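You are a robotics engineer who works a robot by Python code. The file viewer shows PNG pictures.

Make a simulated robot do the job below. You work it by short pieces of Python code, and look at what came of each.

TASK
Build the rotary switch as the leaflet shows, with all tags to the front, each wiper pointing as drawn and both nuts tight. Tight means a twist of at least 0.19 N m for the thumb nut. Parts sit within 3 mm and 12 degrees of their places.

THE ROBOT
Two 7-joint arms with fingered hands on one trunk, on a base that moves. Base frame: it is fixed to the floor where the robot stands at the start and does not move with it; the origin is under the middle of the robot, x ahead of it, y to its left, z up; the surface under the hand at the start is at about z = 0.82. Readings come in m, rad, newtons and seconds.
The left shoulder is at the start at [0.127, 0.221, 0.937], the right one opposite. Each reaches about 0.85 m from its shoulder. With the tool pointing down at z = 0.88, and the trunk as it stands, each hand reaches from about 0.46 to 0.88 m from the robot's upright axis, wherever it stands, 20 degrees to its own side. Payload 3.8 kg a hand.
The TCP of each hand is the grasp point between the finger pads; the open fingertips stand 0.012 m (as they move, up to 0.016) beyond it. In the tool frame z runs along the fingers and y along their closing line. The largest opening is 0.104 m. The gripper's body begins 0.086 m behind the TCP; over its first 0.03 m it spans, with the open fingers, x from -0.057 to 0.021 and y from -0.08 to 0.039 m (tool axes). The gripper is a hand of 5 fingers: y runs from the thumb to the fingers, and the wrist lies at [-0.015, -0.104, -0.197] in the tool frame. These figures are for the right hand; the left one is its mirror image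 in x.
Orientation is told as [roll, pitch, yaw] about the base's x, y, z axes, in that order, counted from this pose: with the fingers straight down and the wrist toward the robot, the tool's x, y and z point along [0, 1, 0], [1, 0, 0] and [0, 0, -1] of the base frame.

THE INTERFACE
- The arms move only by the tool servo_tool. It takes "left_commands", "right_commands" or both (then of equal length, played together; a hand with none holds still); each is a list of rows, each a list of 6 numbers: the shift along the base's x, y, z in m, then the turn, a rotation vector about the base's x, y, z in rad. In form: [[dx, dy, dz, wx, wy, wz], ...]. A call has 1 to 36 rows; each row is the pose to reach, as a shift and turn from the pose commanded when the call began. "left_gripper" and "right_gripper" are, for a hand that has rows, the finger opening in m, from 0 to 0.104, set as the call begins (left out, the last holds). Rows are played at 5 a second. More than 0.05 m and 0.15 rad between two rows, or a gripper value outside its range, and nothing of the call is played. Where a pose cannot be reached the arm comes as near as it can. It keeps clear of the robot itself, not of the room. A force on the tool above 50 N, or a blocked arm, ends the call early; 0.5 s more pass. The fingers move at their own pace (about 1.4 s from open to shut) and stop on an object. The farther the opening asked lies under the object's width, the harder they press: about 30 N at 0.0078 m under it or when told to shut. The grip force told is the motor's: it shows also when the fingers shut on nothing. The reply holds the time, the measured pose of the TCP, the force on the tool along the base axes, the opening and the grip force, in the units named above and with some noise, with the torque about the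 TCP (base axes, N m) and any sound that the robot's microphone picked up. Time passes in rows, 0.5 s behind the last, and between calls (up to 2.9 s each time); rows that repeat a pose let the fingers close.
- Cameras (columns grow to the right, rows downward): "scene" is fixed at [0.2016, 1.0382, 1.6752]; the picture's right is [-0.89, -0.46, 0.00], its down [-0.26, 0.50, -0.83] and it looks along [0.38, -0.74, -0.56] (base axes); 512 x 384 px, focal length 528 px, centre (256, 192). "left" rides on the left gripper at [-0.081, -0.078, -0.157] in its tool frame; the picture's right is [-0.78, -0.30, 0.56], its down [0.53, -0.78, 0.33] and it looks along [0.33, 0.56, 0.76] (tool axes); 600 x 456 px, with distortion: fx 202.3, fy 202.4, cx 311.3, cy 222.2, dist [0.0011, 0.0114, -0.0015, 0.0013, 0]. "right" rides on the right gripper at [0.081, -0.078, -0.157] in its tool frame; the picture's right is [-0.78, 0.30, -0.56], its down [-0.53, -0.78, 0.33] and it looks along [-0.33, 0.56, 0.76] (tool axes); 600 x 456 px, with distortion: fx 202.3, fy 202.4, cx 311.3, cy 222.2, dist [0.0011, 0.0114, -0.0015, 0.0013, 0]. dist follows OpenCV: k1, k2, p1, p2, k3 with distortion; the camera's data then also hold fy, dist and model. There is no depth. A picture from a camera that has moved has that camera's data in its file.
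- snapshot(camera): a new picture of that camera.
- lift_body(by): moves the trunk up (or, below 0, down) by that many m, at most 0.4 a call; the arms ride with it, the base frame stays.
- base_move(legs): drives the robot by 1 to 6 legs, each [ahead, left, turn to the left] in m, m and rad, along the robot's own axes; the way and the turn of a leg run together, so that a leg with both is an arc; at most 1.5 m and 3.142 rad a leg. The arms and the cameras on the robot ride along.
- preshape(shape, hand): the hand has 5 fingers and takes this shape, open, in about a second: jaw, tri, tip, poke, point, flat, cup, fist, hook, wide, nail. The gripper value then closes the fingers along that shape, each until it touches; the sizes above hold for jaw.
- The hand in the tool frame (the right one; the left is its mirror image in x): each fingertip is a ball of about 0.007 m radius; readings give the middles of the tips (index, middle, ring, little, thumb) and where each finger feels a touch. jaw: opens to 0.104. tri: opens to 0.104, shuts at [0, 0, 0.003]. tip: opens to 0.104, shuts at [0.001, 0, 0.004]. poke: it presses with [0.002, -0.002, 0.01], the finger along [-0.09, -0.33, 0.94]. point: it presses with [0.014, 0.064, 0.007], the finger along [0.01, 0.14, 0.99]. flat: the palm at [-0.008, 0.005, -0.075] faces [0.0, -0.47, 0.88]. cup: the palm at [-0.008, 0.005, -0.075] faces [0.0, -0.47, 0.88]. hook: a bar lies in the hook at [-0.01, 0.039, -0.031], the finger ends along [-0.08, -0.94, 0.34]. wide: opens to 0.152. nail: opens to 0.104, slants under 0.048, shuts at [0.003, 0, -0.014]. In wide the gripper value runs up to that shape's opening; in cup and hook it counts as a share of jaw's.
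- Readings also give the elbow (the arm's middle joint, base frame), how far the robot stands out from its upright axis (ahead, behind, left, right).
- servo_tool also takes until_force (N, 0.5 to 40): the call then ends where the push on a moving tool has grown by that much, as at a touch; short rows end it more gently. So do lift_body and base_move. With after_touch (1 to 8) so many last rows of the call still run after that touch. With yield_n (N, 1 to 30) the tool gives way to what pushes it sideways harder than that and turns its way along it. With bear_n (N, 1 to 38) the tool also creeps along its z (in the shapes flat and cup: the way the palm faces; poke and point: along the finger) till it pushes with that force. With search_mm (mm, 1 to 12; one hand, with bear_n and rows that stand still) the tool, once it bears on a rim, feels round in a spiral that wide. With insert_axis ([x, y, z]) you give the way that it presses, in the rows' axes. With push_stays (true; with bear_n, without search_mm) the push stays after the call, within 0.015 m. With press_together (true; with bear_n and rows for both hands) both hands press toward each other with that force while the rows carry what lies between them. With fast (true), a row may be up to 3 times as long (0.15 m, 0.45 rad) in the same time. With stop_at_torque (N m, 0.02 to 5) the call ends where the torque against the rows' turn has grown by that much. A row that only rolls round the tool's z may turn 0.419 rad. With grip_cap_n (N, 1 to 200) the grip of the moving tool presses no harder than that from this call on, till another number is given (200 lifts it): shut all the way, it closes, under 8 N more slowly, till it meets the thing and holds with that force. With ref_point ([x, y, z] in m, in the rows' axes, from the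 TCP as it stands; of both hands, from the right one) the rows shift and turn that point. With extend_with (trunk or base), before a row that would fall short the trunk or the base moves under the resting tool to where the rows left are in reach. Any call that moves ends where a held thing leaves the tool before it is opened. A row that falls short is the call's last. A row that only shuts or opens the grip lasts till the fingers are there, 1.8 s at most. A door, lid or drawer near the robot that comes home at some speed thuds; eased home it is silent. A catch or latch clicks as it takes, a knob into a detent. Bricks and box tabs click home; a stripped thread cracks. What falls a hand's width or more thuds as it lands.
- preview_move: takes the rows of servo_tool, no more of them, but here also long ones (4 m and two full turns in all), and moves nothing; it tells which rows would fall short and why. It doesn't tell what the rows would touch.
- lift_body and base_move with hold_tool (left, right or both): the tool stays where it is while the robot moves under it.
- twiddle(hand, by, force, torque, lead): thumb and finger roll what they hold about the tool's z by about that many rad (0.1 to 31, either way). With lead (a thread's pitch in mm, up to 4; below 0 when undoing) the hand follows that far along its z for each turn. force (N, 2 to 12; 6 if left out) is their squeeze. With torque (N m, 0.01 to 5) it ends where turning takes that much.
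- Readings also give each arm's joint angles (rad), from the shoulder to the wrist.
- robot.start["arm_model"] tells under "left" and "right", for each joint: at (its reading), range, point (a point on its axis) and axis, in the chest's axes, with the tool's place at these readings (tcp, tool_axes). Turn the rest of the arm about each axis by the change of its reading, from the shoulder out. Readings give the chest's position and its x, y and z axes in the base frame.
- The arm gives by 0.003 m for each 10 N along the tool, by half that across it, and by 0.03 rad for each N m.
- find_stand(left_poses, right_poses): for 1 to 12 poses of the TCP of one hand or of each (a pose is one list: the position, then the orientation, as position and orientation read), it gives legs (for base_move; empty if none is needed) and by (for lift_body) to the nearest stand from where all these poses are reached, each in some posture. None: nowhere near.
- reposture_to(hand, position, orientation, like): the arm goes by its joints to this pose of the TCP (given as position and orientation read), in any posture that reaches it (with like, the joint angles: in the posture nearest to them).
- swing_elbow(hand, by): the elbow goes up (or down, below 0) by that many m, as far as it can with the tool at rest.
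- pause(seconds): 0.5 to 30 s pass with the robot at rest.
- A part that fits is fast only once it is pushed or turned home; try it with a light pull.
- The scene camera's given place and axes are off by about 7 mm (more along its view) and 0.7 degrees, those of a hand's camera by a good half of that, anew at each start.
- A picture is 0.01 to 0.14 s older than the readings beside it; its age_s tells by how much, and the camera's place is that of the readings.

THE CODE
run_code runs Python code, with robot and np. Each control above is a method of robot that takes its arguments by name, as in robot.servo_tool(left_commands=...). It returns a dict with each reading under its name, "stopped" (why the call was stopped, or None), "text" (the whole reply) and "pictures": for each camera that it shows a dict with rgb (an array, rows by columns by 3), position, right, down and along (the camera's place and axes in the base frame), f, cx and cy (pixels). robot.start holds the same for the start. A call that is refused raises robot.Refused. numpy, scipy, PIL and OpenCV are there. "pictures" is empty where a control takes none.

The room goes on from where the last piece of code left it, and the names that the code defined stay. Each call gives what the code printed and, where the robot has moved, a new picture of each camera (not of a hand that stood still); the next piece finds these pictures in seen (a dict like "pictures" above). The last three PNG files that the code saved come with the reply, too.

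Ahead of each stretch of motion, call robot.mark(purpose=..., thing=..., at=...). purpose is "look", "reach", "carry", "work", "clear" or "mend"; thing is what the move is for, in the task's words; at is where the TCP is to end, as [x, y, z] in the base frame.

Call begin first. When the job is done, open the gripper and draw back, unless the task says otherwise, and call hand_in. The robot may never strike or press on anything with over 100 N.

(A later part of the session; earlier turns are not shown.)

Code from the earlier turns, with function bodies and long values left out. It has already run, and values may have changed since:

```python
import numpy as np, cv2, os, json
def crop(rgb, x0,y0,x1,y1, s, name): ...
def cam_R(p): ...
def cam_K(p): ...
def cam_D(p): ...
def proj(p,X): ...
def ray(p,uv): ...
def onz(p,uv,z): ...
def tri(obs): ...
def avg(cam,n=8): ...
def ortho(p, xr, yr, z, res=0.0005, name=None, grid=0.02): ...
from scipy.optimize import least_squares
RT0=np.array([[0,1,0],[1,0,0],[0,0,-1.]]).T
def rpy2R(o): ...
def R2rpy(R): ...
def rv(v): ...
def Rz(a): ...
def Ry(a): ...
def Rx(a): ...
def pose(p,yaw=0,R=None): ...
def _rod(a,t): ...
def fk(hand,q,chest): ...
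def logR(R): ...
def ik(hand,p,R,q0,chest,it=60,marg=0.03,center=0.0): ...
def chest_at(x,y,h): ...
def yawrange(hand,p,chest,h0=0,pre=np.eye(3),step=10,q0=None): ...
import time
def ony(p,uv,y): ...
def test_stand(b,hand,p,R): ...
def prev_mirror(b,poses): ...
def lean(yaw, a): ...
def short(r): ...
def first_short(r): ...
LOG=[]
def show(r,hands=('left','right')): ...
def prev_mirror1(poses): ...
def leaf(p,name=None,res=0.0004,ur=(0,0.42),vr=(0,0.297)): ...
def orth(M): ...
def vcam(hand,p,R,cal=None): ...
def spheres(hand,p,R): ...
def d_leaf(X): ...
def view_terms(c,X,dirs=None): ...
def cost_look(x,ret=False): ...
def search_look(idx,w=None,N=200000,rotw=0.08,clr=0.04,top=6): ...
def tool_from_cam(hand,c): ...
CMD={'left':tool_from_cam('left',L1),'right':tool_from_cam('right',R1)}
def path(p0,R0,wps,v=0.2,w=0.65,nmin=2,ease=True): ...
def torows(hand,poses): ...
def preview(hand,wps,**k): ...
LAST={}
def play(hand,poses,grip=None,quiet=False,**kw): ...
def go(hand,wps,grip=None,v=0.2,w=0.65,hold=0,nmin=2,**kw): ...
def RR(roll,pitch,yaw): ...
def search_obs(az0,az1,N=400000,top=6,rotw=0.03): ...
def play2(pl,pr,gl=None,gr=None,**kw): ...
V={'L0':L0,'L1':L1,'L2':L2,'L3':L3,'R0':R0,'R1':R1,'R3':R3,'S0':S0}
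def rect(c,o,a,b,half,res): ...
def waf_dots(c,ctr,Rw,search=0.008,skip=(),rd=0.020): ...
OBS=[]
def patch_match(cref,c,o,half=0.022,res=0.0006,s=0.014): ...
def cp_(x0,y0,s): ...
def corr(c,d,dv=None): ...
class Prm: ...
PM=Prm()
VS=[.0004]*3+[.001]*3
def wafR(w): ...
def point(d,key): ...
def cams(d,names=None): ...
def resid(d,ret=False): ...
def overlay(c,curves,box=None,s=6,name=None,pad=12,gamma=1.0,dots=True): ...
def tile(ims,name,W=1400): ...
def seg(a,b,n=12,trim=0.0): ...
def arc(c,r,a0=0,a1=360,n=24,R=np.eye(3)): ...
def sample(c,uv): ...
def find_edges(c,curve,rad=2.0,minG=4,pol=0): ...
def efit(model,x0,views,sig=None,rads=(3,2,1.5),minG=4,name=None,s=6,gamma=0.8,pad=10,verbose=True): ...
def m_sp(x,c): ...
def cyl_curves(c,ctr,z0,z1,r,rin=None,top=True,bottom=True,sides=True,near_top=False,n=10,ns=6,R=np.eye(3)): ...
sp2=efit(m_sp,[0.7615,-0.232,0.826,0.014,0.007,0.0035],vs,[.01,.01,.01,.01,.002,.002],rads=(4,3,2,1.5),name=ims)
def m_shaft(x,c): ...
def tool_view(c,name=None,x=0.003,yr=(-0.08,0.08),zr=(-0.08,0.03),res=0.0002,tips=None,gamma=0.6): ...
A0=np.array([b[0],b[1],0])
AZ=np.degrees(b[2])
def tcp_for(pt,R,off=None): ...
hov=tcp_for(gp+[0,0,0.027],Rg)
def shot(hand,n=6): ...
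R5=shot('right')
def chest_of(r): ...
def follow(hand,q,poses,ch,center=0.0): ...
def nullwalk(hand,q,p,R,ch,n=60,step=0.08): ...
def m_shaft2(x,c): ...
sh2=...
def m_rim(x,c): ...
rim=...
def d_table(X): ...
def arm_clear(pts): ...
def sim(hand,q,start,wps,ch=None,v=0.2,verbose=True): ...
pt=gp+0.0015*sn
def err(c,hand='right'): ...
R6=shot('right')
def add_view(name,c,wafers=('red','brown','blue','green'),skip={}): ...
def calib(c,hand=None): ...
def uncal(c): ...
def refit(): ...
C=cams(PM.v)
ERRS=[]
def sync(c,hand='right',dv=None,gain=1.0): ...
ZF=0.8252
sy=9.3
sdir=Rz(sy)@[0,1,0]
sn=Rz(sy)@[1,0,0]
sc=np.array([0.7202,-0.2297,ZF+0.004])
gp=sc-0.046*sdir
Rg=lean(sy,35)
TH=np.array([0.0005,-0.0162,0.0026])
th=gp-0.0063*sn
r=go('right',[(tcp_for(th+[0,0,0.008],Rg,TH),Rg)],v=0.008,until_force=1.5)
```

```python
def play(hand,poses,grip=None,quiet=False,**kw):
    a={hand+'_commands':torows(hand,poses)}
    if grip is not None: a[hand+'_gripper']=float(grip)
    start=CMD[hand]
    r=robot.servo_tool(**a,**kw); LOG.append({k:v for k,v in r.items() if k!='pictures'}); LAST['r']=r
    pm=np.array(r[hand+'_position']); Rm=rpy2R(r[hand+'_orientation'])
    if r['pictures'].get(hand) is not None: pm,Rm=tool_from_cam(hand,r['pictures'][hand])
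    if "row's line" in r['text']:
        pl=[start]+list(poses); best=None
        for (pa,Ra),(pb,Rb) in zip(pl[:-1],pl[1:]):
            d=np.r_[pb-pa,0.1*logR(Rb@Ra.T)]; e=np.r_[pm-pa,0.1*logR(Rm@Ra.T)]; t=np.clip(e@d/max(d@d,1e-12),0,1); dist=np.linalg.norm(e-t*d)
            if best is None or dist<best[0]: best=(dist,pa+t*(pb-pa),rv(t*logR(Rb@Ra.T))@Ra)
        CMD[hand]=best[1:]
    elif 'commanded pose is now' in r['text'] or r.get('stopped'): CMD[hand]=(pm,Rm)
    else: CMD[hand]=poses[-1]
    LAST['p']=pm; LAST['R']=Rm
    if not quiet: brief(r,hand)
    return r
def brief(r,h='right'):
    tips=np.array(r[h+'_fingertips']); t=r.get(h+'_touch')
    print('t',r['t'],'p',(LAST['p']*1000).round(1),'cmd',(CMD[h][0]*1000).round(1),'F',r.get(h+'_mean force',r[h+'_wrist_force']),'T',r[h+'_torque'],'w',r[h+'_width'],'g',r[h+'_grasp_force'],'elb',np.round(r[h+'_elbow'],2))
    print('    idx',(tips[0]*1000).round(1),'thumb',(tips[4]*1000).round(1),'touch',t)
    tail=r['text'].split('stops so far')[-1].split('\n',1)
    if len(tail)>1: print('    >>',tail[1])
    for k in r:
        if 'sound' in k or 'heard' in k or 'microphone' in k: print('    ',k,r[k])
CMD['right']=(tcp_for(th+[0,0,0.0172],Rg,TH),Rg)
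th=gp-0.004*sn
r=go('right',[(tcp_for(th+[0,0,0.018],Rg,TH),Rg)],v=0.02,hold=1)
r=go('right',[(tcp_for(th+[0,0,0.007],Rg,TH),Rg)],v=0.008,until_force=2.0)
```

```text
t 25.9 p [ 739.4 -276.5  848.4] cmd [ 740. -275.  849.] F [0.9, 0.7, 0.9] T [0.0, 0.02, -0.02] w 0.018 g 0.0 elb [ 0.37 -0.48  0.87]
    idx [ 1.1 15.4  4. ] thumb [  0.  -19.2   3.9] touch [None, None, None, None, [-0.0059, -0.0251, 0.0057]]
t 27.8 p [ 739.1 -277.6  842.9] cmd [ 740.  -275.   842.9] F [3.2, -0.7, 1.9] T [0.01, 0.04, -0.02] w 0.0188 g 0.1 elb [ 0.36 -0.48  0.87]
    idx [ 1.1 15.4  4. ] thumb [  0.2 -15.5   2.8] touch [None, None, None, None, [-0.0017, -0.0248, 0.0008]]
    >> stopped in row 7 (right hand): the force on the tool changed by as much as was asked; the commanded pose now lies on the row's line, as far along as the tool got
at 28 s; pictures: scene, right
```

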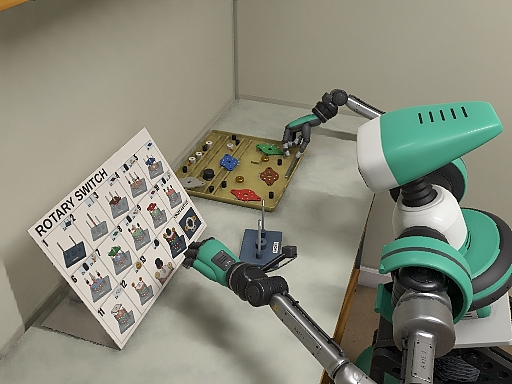

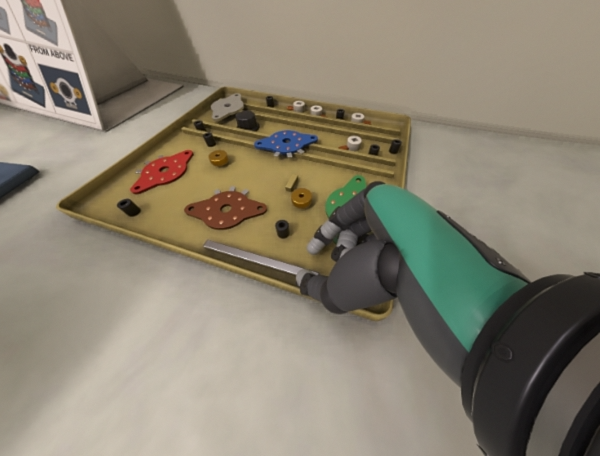

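```python
def rel(d,hand='right',R=None): return (CMD[hand][0]+np.array(d,float),CMD[hand][1] if R is None else R)
def touches(r,h='right'):
    t=r.get(h+'_touch')
    return [None if x is None else ((LAST['p']+LAST['R']@np.array(x))*1000).round(1) for x in t] if t else None
r=go('right',[rel(0.001*sn+[0,0,-0.0012]),rel(0.004*sn+[0,0,-0.0018])],v=0.008,hold=3)
print(touches(r))
```

```text
t 29.4 p [ 742.3 -275.1  840.4] cmd [ 743.9 -274.4  841.1] F [0.91, 0.26, 1.66] T [-0.01, 0.02, 0.01] w 0.0198 g 0.0 elb [ 0.36 -0.48  0.87]
    idx [ 1.1 15.4  4. ] thumb [ -1.3 -19.2   2.9] touch [None, None, None, None, [-0.0024, -0.0248, 0.0036]]
[None, None, None, None, array([ 717.8, -279.1,  836.2])]
at 29 s; pictures: scene, right
```

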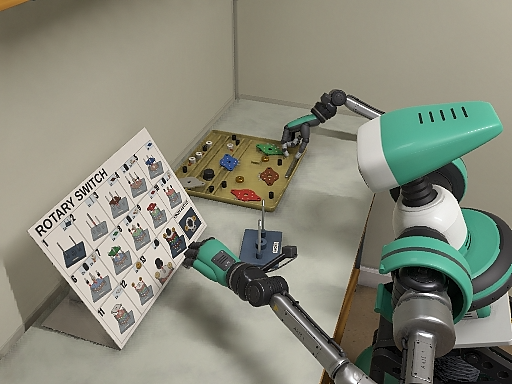

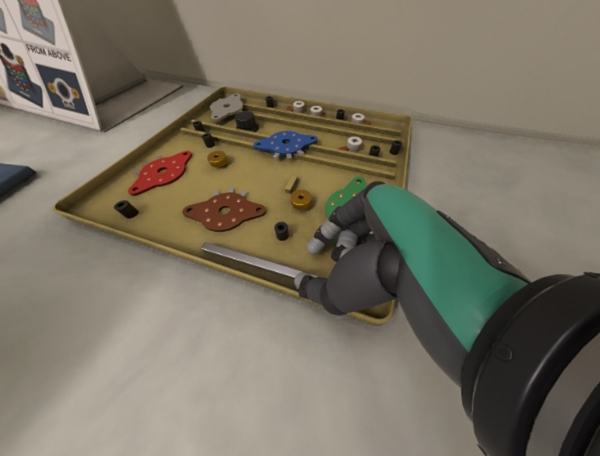

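```python
r=go('right',[rel(0.005*sn+[0,0,-0.0008]),rel(0.017*sn+[0,0,-0.0008])],v=0.015,hold=3)
print(touches(r))
R7=shot('right')
overlay(R7,m_shaft2(sh2,R7)+m_rim(rim,R7),box=(180,180,370,330),s=7,name='a.png',gamma=0.7)
```

```text
t 31.7 p [ 759.7 -273.5  839.7] cmd [ 760.7 -271.6  840.3] F [-0.93, 0.33, 1.8] T [0.0, 0.01, -0.02] w 0.0186 g 0.1 elb [ 0.38 -0.48  0.88]
    idx [ 1.1 15.4  4. ] thumb [  0.2 -16.2   2.9] touch [None, None, None, None, [-0.0032, -0.0131, 0.0086]]
[None, None, None, None, array([ 746.4, -273.3,  830.8])]
at 32 s; pictures: scene, right, a.png
```

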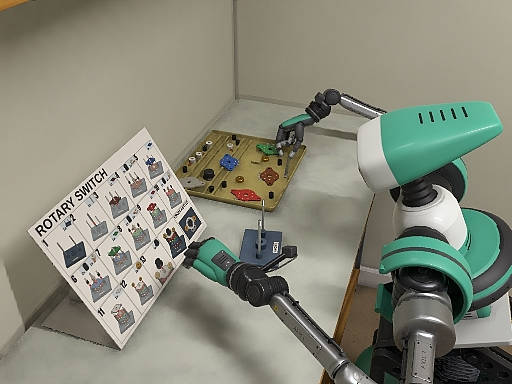

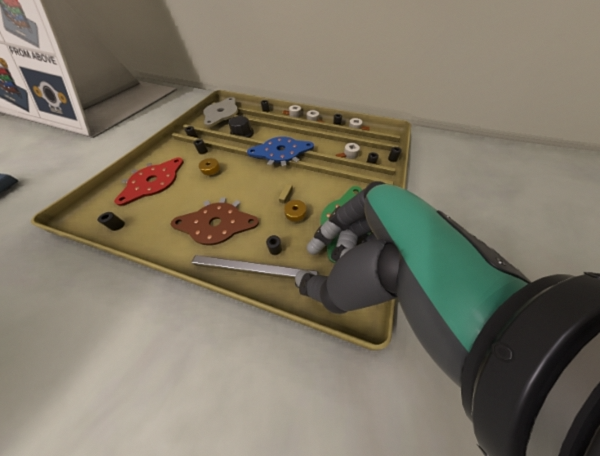

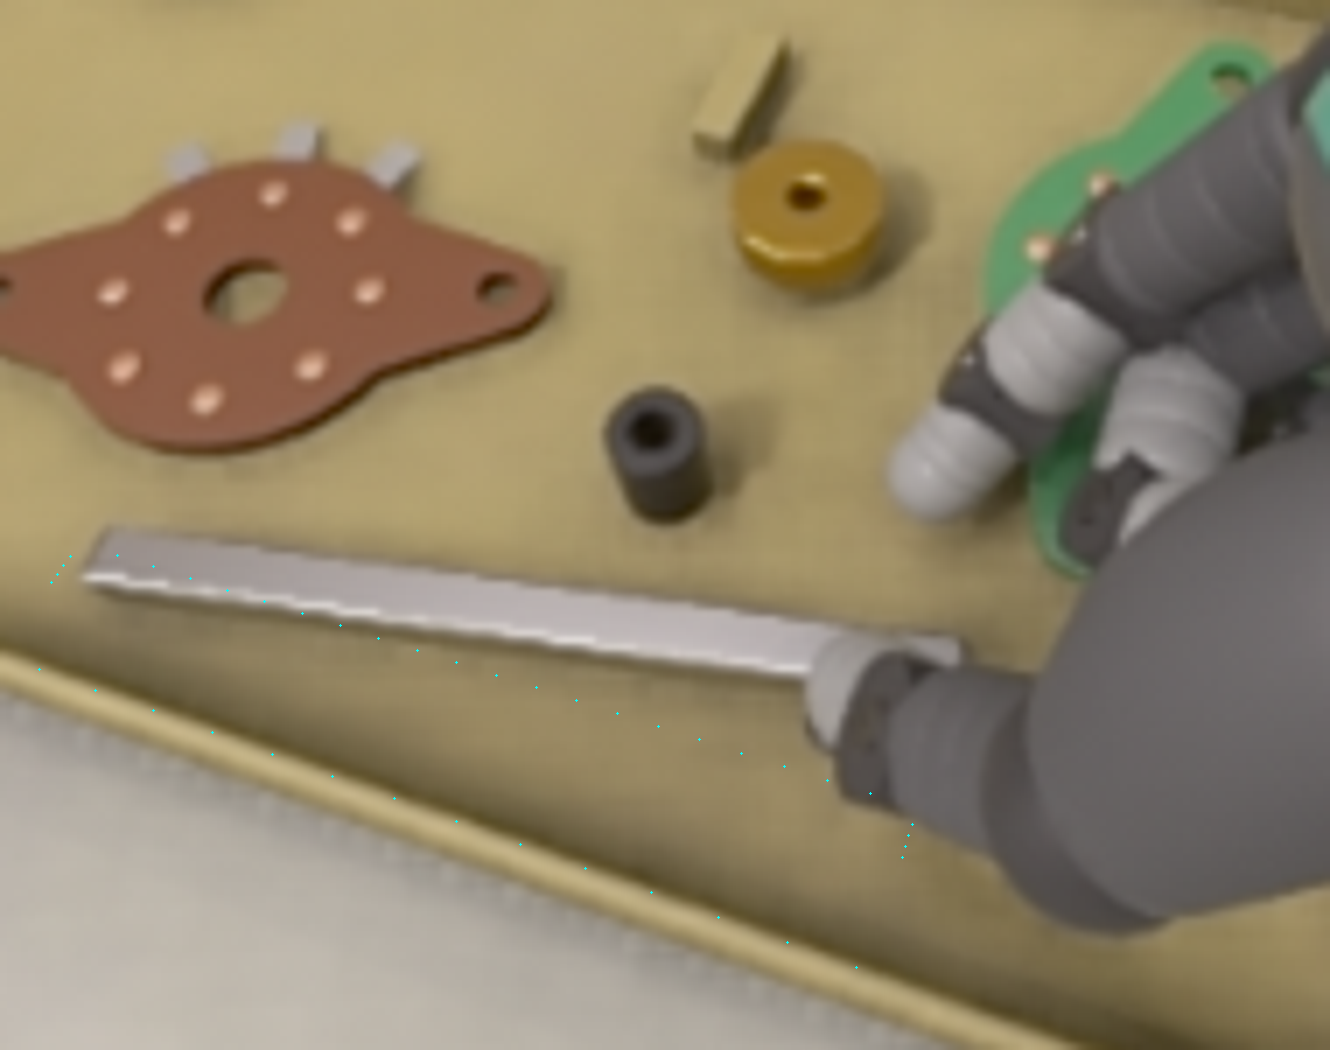

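```python
def refine(c,wafers=('red','brown','blue','green'),extra=None,verbose=True):
    """correct a single hand view on known landmarks; returns the corrected camera"""
    X=[];U=[]
    for w in wafers:
        d=waf_dots(c,PM.v[w][:3],wafR(PM.v[w]),search=0.004)
        for j,uv in d.items():
            P_=point(PM.v,(w,j))
            if np.linalg.norm(uv-proj(c,P_))<2.5: X.append(P_);U.append(uv)
    if extra: X+=extra[0]; U+=extra[1]
    X=np.array(X);U=np.array(U); raw=c['raw']; m=PM.v['m_'+c['hand']]; sg=np.array([.0007]*3+[.0015]*3)
    o=least_squares(lambda d:np.r_[((proj(corr(raw,m,d),X)-U)/0.25).ravel(),d/sg],np.zeros(6),x_scale=sg,loss='soft_l1',f_scale=2)
    q=corr(raw,m,o.x); q['raw']=raw; p,R=tool_from_cam(c['hand'],raw); q['tool']=(p+o.x[:3],rv(o.x[3:])@R)
    if verbose: print('refine n',len(X),(o.x*1000).round(1),'rms',np.sqrt(np.mean((proj(q,X)-U)**2)).round(2))
    return q
R7=refine(R7,('red','brown','blue')); err(R7)
def m_shaft3(x,c):
    ctr=x[:3]; R=rv([0,0,x[3]]); w=x[4]/2; Lh=x[5]/2; P_=lambda a,b,z: ctr+R@np.array([a,b,z])
    return [seg(P_(w,Lh*.9,w),P_(w,-Lh*.5,w),20),seg(P_(-w,Lh,w),P_(w,Lh,w),5,0.25)]
a_=onz(R7,cp_(180,180,7)(112,527),0.8332); b_=onz(R7,cp_(180,180,7)(958,638),0.8332); print(a_,b_)
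yy=np.arctan2(b_[0]-a_[0],a_[1]-b_[1]); c_=(a_+b_)/2-0.004*(rv([0,0,yy])@[1,0,0])
sh4=efit(m_shaft3,[c_[0],c_[1],0.8292,yy,0.008,0.12],[R7],[.01,.01,0,.1,0,0],rads=(2,1.5))
sy=np.degrees(sh4[3]); sdir=Rz(sy)@[0,1,0]; sn=Rz(sy)@[1,0,0]; gp=sh4[:3]-0.045*sdir; print(sy,gp)
Rg=lean(sy,35); PINCH=np.array([0.0006,-0.0003,0.0035])
idx=gp+0.016*sn; print('index at',idx,'green ear',point(PM.v,('green',0)), PM.v['green'][:3]+wafR(PM.v['green'])@[0.04,0,0])
```

```text
refine n 24 [-0.5  0.5 -0.3  0.3  0.1  0.3] rms 0.11
pose err mm [-0.2 -1.2  1.2] deg [-0.07 -0.    0.11]
[ 0.7179 -0.1705  0.8332] [ 0.7553 -0.2814  0.8332]
[ 732.3 -227.3  829.2  326.2    8.   120. ] +- [0.1 0.2 0.  3.3 0.  0. ] rms 0.18
18.687885161402704 [ 0.7468 -0.2699  0.8292]
index at [ 0.7619 -0.2648  0.8292] green ear [ 0.8005 -0.2872  0.8323] [ 0.7808 -0.2894  0.8295]
at 32 s; pictures: none, as the robot has not moved
```

```python
sync(R7,gain=0.6)
robot.mark(purpose='reach',thing='the shaft',at=list(tcp_for([gp[0],gp[1],ZF+0.007],Rg)))
g0=np.array([gp[0],gp[1],0])
r=go('right',[rel([0,0,0.003]),(tcp_for(g0+[0,0,0.840],Rg),Rg),(tcp_for(g0+[0,0,0.8365],Rg),Rg)],v=0.03,w=0.3,hold=1)
r=go('right',[(tcp_for(g0+[0,0,0.827],Rg),Rg)],v=0.006,until_force=2.0)
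print(touches(r))
```

```text
sync mm [-0.2 -1.2  1.2] deg [-0.07 -0.    0.11]
t 33.2 p [ 746.1 -272.8  836.9] cmd [ 747.8 -272.2  839. ] F [0.3, 0.5, -0.3] T [0.01, -0.02, 0.0] w 0.0183 g 0.0 elb [ 0.38 -0.48  0.89]
    idx [ 1.1 15.4  4. ] thumb [  0.3 -16.7   2.9] touch None
t 34.7 p [ 747.1 -273.   835.8] cmd [ 747.8 -272.2  835.8] F [-0.2, 0.4, 1.4] T [-0.01, 0.01, -0.01] w 0.0193 g 0.0 elb [ 0.38 -0.48  0.89]
    idx [ 1.1 15.4  4. ] thumb [  1.5 -16.2   2.9] touch [None, None, None, None, [-0.0046, -0.0174, 0.0112]]
    >> stopped in row 5 (right hand): the force on the tool changed by as much as was asked; the commanded pose now lies on the row's line, as far along as the tool got
[None, None, None, None, array([ 729.8, -276.1,  824. ])]
at 35 s; pictures: scene, right
```

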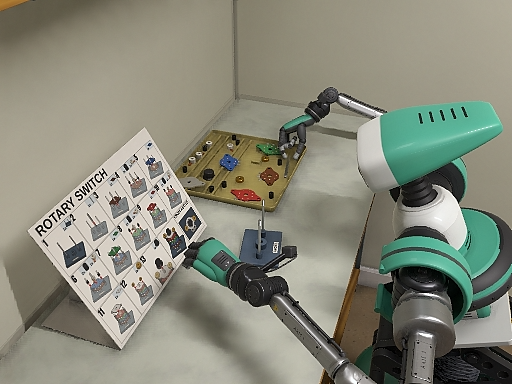

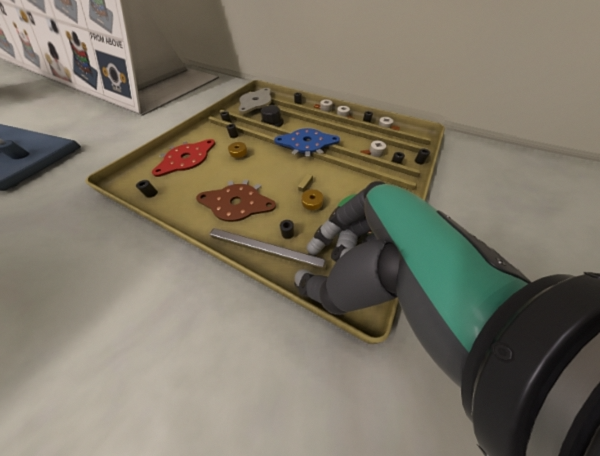

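```python
r=play('right',[rel([0,0,-0.0012])]*8,grip=0.0,grip_cap_n=12)
print(touches(r))
```

```text
t 36.8 p [ 747.9 -271.2  836.4] cmd [ 747.8 -272.2  834.6] F [-0.4, -0.14, 3.2] T [0.0, 0.03, 0.01] w 0.0021 g 6.7 elb [ 0.38 -0.48  0.89]
    idx [0.6 8.4 4.2] thumb [ 1.  -9.7  3. ] touch [[0.0005, 0.0054, 0.0051], None, None, None, [-0.0003, -0.0028, 0.0046]]
[array([ 751.9, -266.3,  832.5]), None, None, None, array([ 744.5, -269.8,  832.5])]
at 37 s; pictures: scene, right
```

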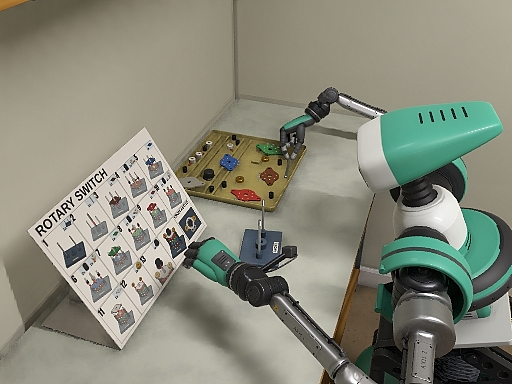

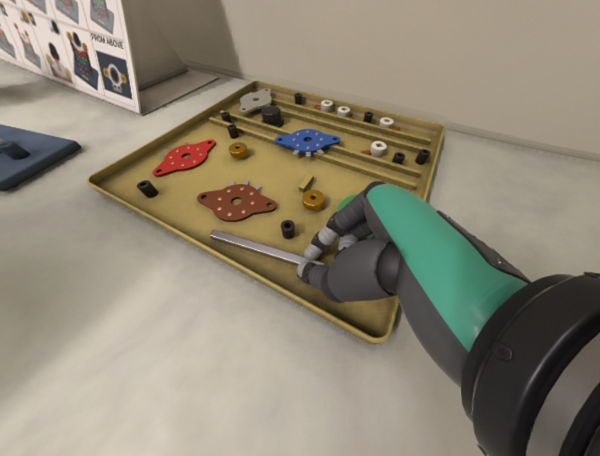

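```python
robot.mark(purpose='carry',thing='the shaft',at=[float(A0[0]),float(A0[1]),0.94])
r=go('right',[rel([0,0,0.035])],v=0.03,hold=2)
print(touches(r))
R8=shot('right',4)
overlay(R8,[],box=(170,180,370,330),s=6,name='a.png',gamma=0.7)
```

```text
t 38.1 p [ 746.  -273.3  845.3] cmd [ 746.  -273.3  845.3] F [1.2, 0.3, 0.3] T [-0.02, 0.03, 0.02] w 0.0001 g 10.7 elb [ 0.38 -0.48  0.89]
    idx [1.8 6.4 4.2] thumb [ 1.3 -6.2  3.3] touch None
    >> stopped in row 5 (right hand): the held thing left the tool; the commanded pose is now the measured one
None
at 38 s; pictures: scene, right, a.png
```

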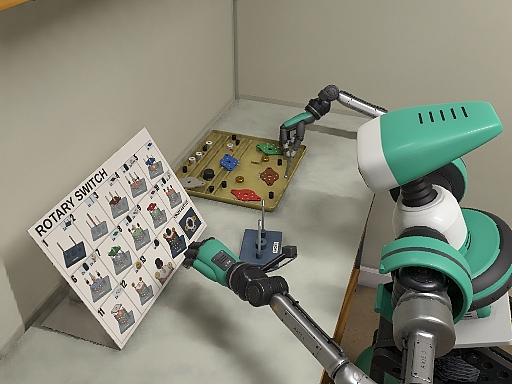

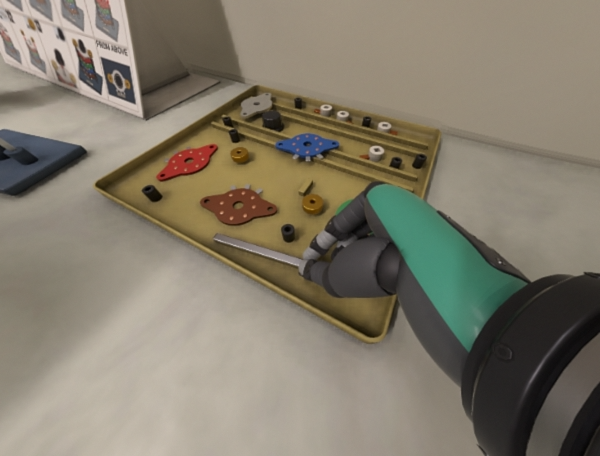

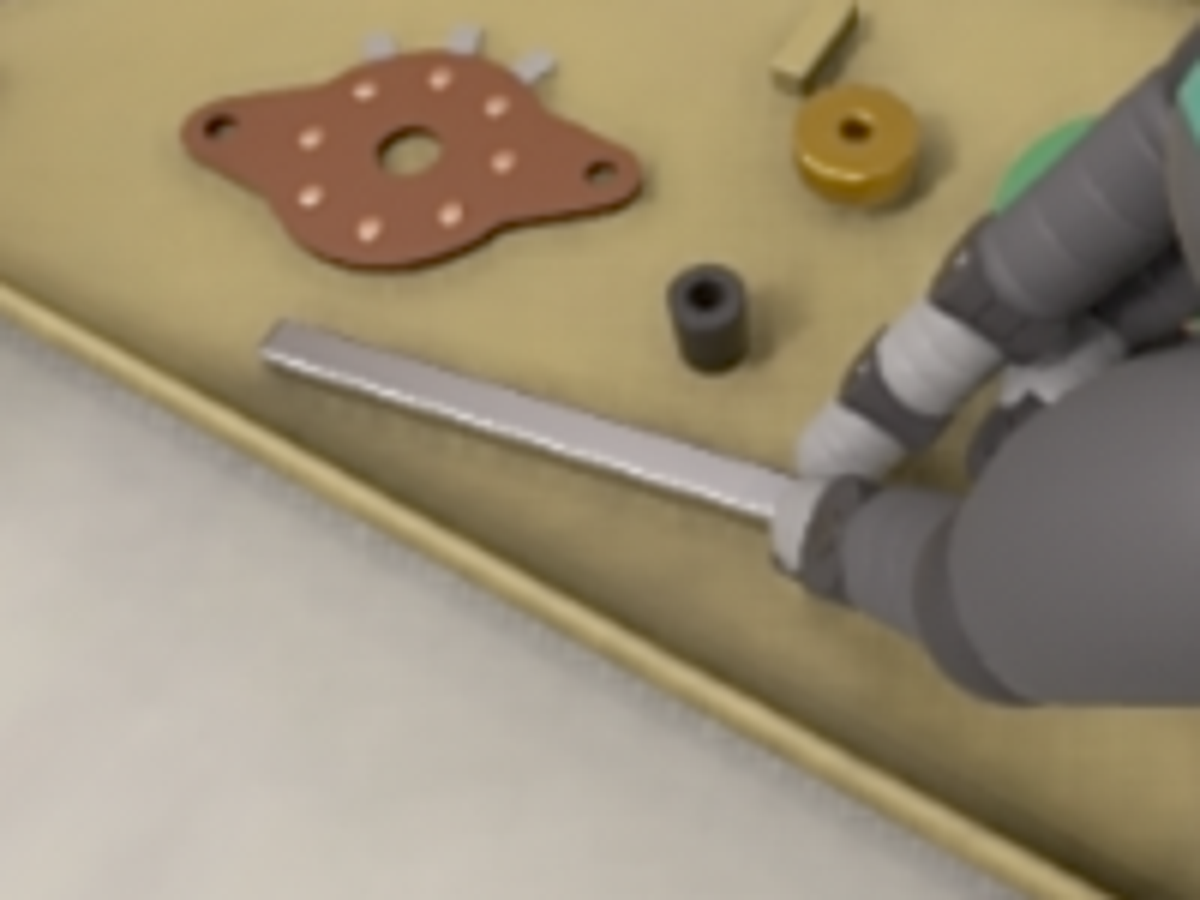

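```python
robot.mark(purpose='mend',thing='the shaft, slipped from the fingertips',at=[0.75,-0.272,0.868])
r=go('right',[(np.array([0.750,-0.272,0.868]),lean(sy,20))],grip=0.03,v=0.06)
r=robot.preshape(shape='nail',hand='right'); LOG.append({k:v for k,v in r.items() if k!='pictures'}); print(r['right_fingertips'],r['right_width'])
r=play('right',[CMD['right']]*6,grip=0.018)
print(r['right_fingertips'])
R9=refine(shot('right'),('red','brown','blue')); err(R9)
sh5=efit(m_shaft3,sh4,[R9],[.01,.01,0,.1,0,0],rads=(3,2,1.5))
overlay(R9,m_shaft3(sh5,R9),box=(170,170,390,340),s=6,name='a.png',gamma=0.7)
S3=calib(avg('scene',4),'scene'); overlay(S3,[],box=(265,95,345,185),s=10,name='b.png',gamma=0.7)
```

```text
t 39.6 p [ 749.6 -270.3  867.8] cmd [ 750. -272.  868.] F [-0.8, -0.2, -0.2] T [-0.01, -0.02, 0.03] w 0.031 g 0.0 elb [ 0.39 -0.48  0.92]
    idx [-0.3 21.7  4.1] thumb [ -0.1 -23.3   2.8] touch None
[[0.0002, 0.0561, 0.0039], [-0.0082, -0.0039, -0.0467], [-0.0246, -0.0061, -0.0565], [-0.0354, -0.0092, -0.0612], [0.0002, -0.0589, 0.0022]] 0.0949
t 43.8 p [ 749.5 -270.4  867.7] cmd [ 750. -272.  868.] F [-0.17, -0.01, -0.06] T [0.0, -0.01, 0.0] w 0.0185 g 0.2 elb [ 0.39 -0.48  0.92]
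    idx [  2.9  16.2 -13.6] thumb [  2.2 -16.8 -15.4] touch None
[[0.0029, 0.0162, -0.0136], [-0.0082, -0.0039, -0.0467], [-0.0258, -0.0064, -0.0553], [-0.0359, -0.0081, -0.0625], [0.0022, -0.0168, -0.0154]]
refine n 24 [ 0.  -0.3 -1.2 -0.4  0.7 -0.6] rms 0.08
pose err mm [-0.5  2.2  0.8] deg [ 0.04 -0.1  -0.07]
[ 730.6 -229.3  829.2  301.9    8.   120. ] +- [0.1 0.1 0.  2.9 0.  0. ] rms 0.08
at 44 s; pictures: scene, right, a.png, b.png
```

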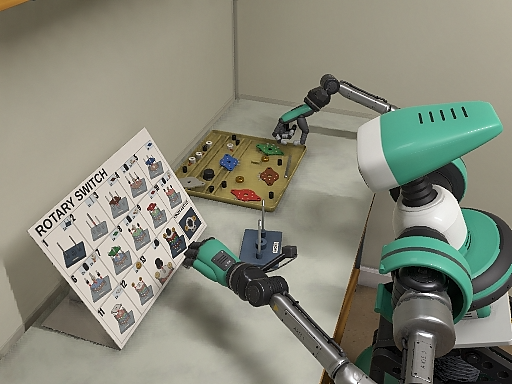

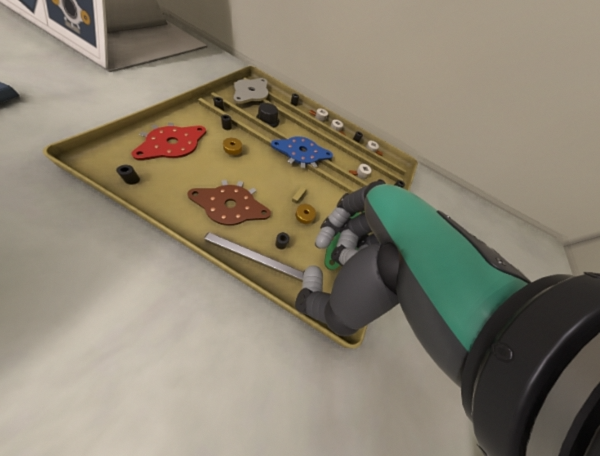

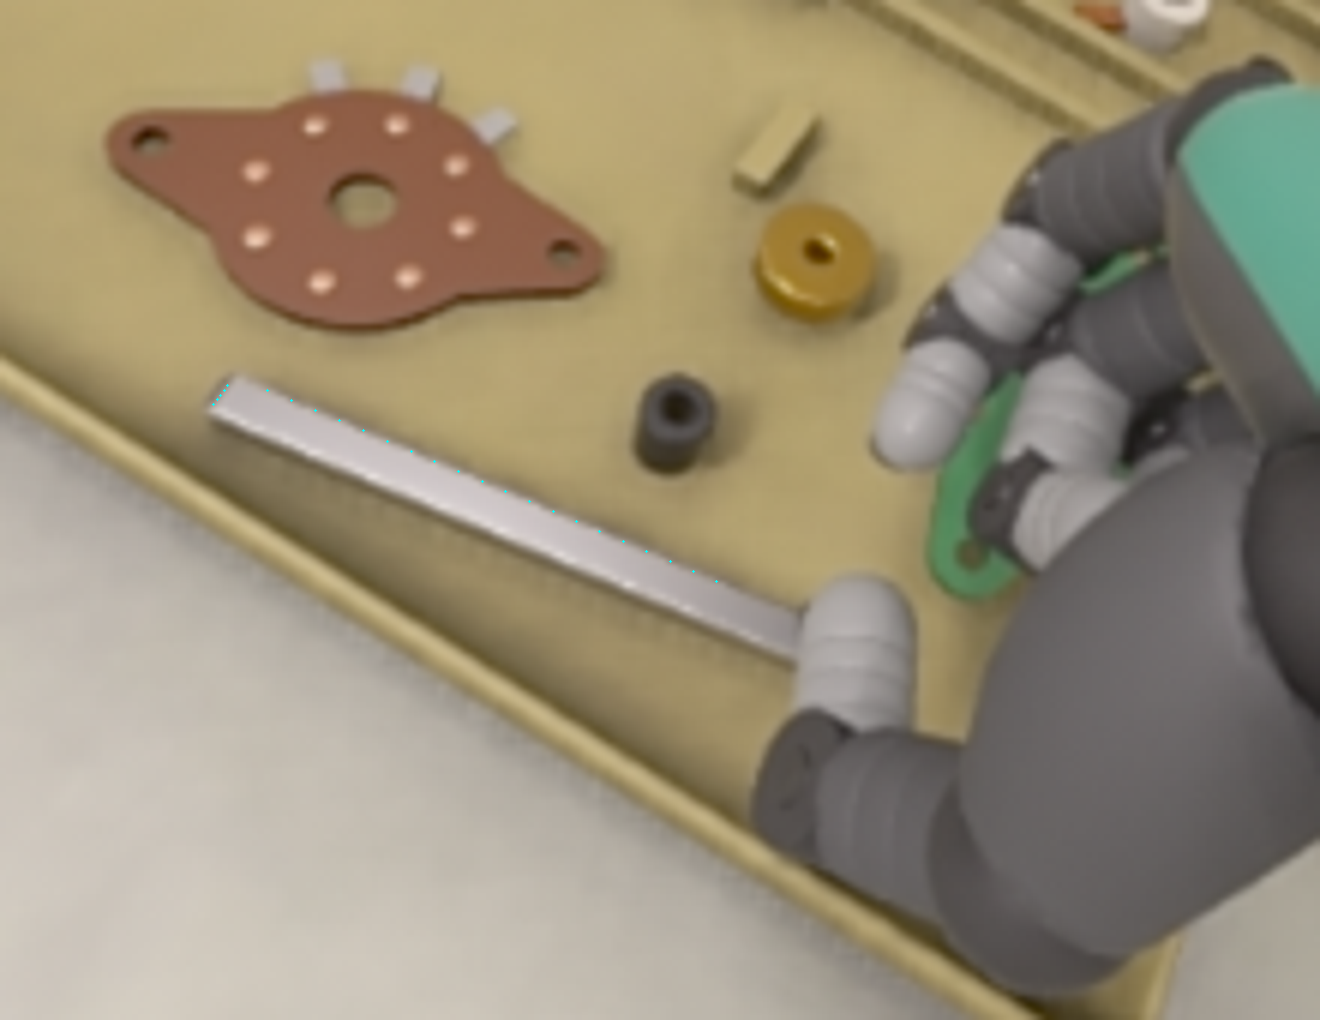

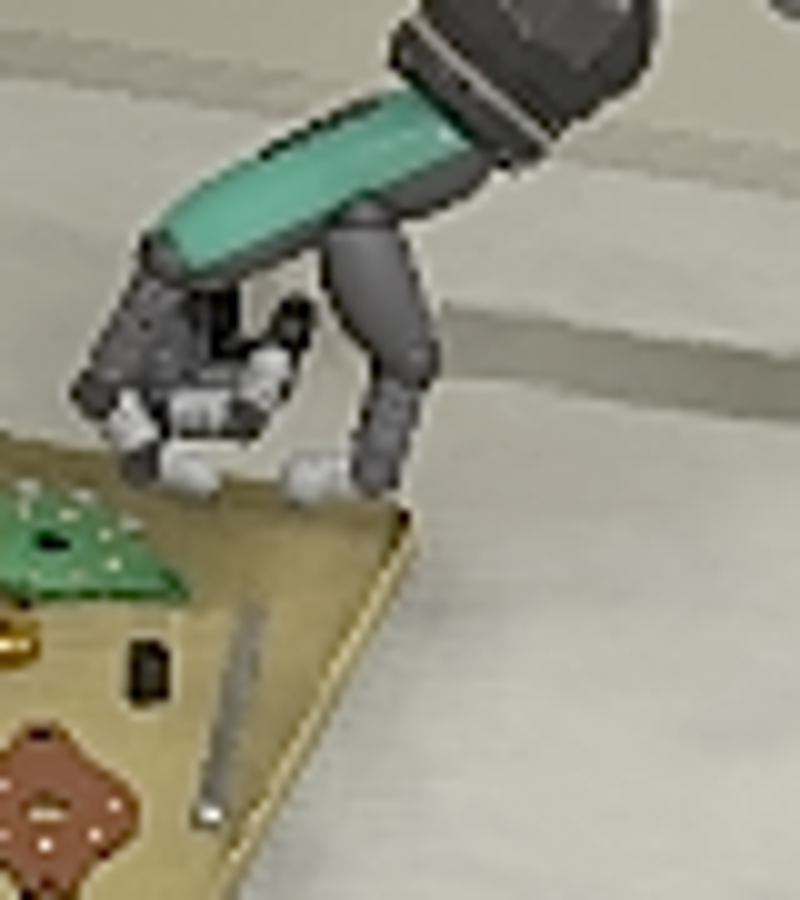

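```python
def ontool(c,uv,x):
    p,R=c['tool']; o=R.T@(c['position']-p); d=R.T@ray(c,uv)[0]; return o+d*(x-o[0])/d[0]
f=cp_(170,170,6); g=cp_(265,95,10); p,R=R9['tool']
print('thumb IP disc',ontool(R9,f(795,790),0.011),' index DIP',ontool(R9,f(935,330),0.008),'index PIP',ontool(R9,f(1045,180),0.008))
for nm,uv in (('th tip',(308,478)),('th IP',(375,470)),('th MP',(408,360)),('idx tip',(197,477)),('DIP',(142,463)),('PIP',(92,392)),('mid DIP',(243,420))):
    o=R.T@(S3['position']-p); d=R.T@ray(S3,g(*uv))[0]; print(nm,((o+d*(0.003-o[0])/d[0])*1000).round(0))
qnow=np.array(LOG[-1]['right_joint angles']); ch=chest_of(LOG[-1])
pk=(np.array([0.759,-0.267,0.818]),lean(26,0))
for yw,a in ((AZ+180,-90),(AZ+180,-75),(AZ+90,-80)):
    print('target',yw,a)
    sim('right',qnow,CMD['right'],[pk,(pk[0]+[0,0,0.08],lean(30,0)),(np.array([0.74,-0.15,1.0]),lean(80,-40)),(np.array([0.68,0.0,1.02]),lean(yw-50,a+10)),(A0+[0,0,1.0],lean(yw,a)),(A0+[0,0,0.945],lean(yw,a))])
```

```text
thumb IP disc [ 0.011  -0.0448 -0.0288]  index DIP [ 0.008   0.0247 -0.0219] index PIP [ 0.008   0.0449 -0.0398]
th tip [  3. -21. -15.]
th IP [  3. -41. -19.]
th MP [  3. -49. -53.]
idx tip [  3.  13. -13.]
DIP [  3.  30. -16.]
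PIP [  3.  47. -36.]
mid DIP [  3.   0. -31.]
target 200.47697383541183 -90
    [ 0.759 -0.267  0.818] q [-0.04  1.49  0.75  2.04  1.53 -1.21  0.16] elbow [ 0.4  -0.48  0.92] clear 0.073 limit 0.47 err 0.0000
    [ 0.759 -0.267  0.898] q [ 0.04  1.63  0.83  1.92  1.73 -1.32  0.07] elbow [ 0.41 -0.48  0.96] clear 0.077 limit 0.49 err 0.0000
    [ 0.74 -0.15  1.  ] q [ 0.1   1.81  0.98  2.1   1.87 -1.09 -0.65] elbow [ 0.42 -0.46  1.02] clear 0.100 limit 0.41 err 0.0001
    [0.68 0.   1.02] q [-1.04  1.82  1.86  2.05  2.86 -0.89 -2.46] elbow [ 0.47 -0.45  0.96] clear 0.070 limit 0.00 err 0.0000
    [0.635 0.15  1.   ] q [-1.15  2.57  1.93  1.51  2.86 -1.44 -2.76] elbow [ 0.61 -0.29  0.94] clear 0.058 limit 0.00 err 0.0657
    [0.635 0.15  0.945] q [-1.15  2.57  1.81  1.51  2.86 -1.45 -2.88] elbow [ 0.61 -0.28  0.94] clear 0.054 limit 0.00 err 0.0705
target 200.47697383541183 -75
    [ 0.759 -0.267  0.818] q [-0.04  1.49  0.75  2.04  1.53 -1.21  0.16] elbow [ 0.4  -0.48  0.92] clear 0.073 limit 0.47 err 0.0000
    [ 0.759 -0.267  0.898] q [ 0.04  1.63  0.83  1.92  1.73 -1.32  0.07] elbow [ 0.41 -0.48  0.96] clear 0.077 limit 0.49 err 0.0000
    [ 0.74 -0.15  1.  ] q [ 0.1   1.81  0.98  2.1   1.87 -1.09 -0.65] elbow [ 0.42 -0.46  1.02] clear 0.100 limit 0.41 err 0.0001
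    [0.68 0.   1.02] q [-0.5   1.94  1.37  1.94  2.86 -1.02 -2.24] elbow [ 0.48 -0.44  1.01] clear 0.112 limit 0.00 err 0.0000
    [0.635 0.15  1.   ] q [-1.14  2.57  1.92  1.51  2.86 -1.5  -2.63] elbow [ 0.61 -0.29  0.95] clear 0.060 limit 0.00 err 0.0355
    [0.635 0.15  0.945] q [-1.15  2.57  1.8   1.5   2.86 -1.49 -2.75] elbow [ 0.61 -0.28  0.94] clear 0.054 limit 0.00 err 0.0335
target 110.47697383541183 -80
    [ 0.759 -0.267  0.818] q [-0.04  1.49  0.75  2.04  1.53 -1.21  0.16] elbow [ 0.4  -0.48  0.92] clear 0.073 limit 0.47 err 0.0000
    [ 0.759 -0.267  0.898] q [ 0.04  1.63  0.83  1.92  1.73 -1.32  0.07] elbow [ 0.41 -0.48  0.96] clear 0.077 limit 0.49 err 0.0000
    [ 0.74 -0.15  1.  ] q [ 0.1   1.81  0.98  2.1   1.87 -1.09 -0.65] elbow [ 0.42 -0.46  1.02] clear 0.100 limit 0.41 err 0.0001
    [0.68 0.   1.02] q [ 0.16  2.57  1.1   2.36  1.24 -1.26  0.48] elbow [ 0.43 -0.32  1.18] clear 0.117 limit 0.00 err 0.0000
    [0.635 0.15  1.   ] q [-0.12  2.47  1.16  2.44  0.52 -0.64  0.49] elbow [ 0.49 -0.33  1.14] clear 0.117 limit 0.01 err 0.0000
    [0.635 0.15  0.945] q [-0.3   2.49  1.13  2.5   0.28 -0.78  0.56] elbow [ 0.53 -0.32  1.11] clear 0.117 limit 0.01 err 0.0000
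at 44 s; pictures: none, as the robot has not moved
```

```python
sync(R9,gain=0.7)
ZF=0.8243
sy=np.degrees(sh5[3]); sdir=Rz(sy)@[0,1,0]; sn=Rz(sy)@[1,0,0]
pp=sh5[:3]-0.048*sdir; pp[2]=0
Rd=Rz(24)@Ry(-14)@RT0; print(Rd[:,1])
THw=np.array([0,-0.042,0.0025])
th=pp-0.0135*sn
robot.mark(purpose='work',thing='the shaft, pushed farther from the tray rim',at=list(tcp_for(th+[0,0,0.836],Rd,THw)))
r=go('right',[(tcp_for(th+[0,0,0.858],Rd,THw),Rd)],grip=0.07,v=0.06,hold=3)
THw=np.array(r['right_fingertips'][4]); print('index world',CMD['right'][0]+Rd@r['right_fingertips'][0])
R10=shot('right',4); overlay(R10,[],box=(170,150,400,350),s=5,name='a.png',gamma=0.7)
```

```text
sync mm [-0.5  2.2  0.8] deg [ 0.04 -0.1  -0.07]
[0.8864 0.3947 0.2419]
t 45.7 p [ 769.  -262.9  869.9] cmd [ 768.7 -262.8  870.6] F [-0.35, 0.14, 0.19] T [0.03, -0.02, -0.02] w 0.0703 g 0.1 elb [ 0.38 -0.48  0.89]
    idx [ 0.2 42.3  2.9] thumb [  0.  -42.2   1.9] touch None
index world [ 0.8067 -0.2456  0.878 ]
at 46 s; pictures: scene, right, a.png
```

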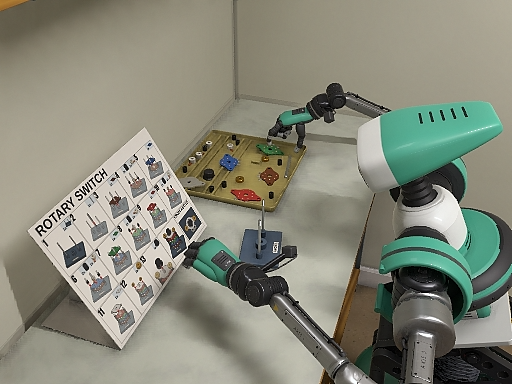

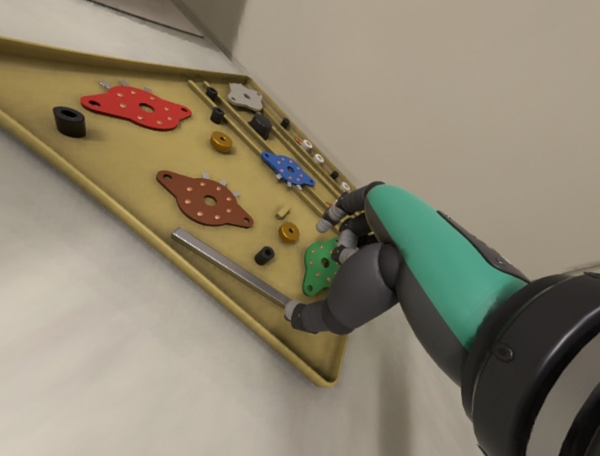

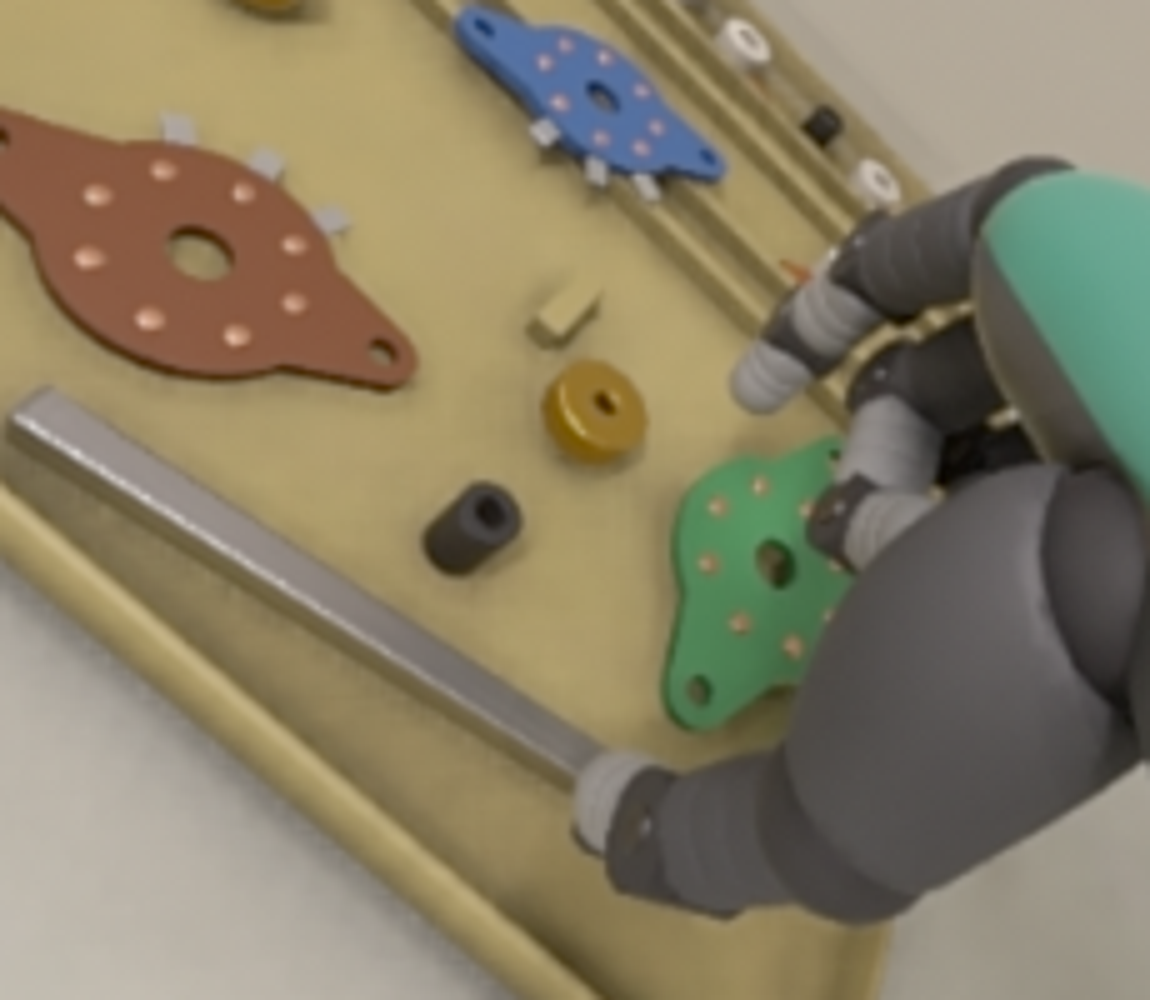

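```python
th=pp-0.0125*sn; pd_=Rz(24)@[1,0,0]
r=go('right',[(tcp_for(th+[0,0,0.838],Rd,THw),Rd),(tcp_for(th+0.003*pd_+[0,0,0.834],Rd,THw),Rd),(tcp_for(th+0.021*pd_+[0,0,0.834],Rd,THw),Rd)],v=0.022,until_force=3.0)
print(touches(r))
R11=refine(shot('right',4),('red','brown')); 
sh6=efit(m_shaft3,[0.736,-0.226,0.8292,np.radians(30),0.008,0.12],[R11],[.01,.01,0,.1,0,0],rads=(5,3,2,1.5))
overlay(R11,m_shaft3(sh6,R11),box=(130,150,380,350),s=5,name='a.png',gamma=0.7)
```

```text
t 48.3 p [ 778.7 -259.4  846.4] cmd [ 778.4 -258.6  846.1] F [1.1, -0.5, 0.9] T [-0.01, 0.06, 0.02] w 0.0703 g 0.0 elb [ 0.38 -0.48  0.89]
    idx [ 0.2 42.3  2.9] thumb [ -2.2 -42.8   1.9] touch [None, None, None, None, [0.0019, -0.0463, 0.0122]]
    >> stopped in row 10 (right hand): the force on the tool changed by as much as was asked; the commanded pose now lies on the row's line, as far along as the tool got
[None, None, None, None, array([ 739.7, -274.7,  823.2])]
refine n 16 [-0.3  0.  -0.3 -0.7  0.4  1.6] rms 0.1
[ 738.1 -226.5  829.2  636.2    8.   120. ] +- [0.3 0.4 0.  5.9 0.  0. ] rms 0.19
at 48 s; pictures: scene, right, a.png
```

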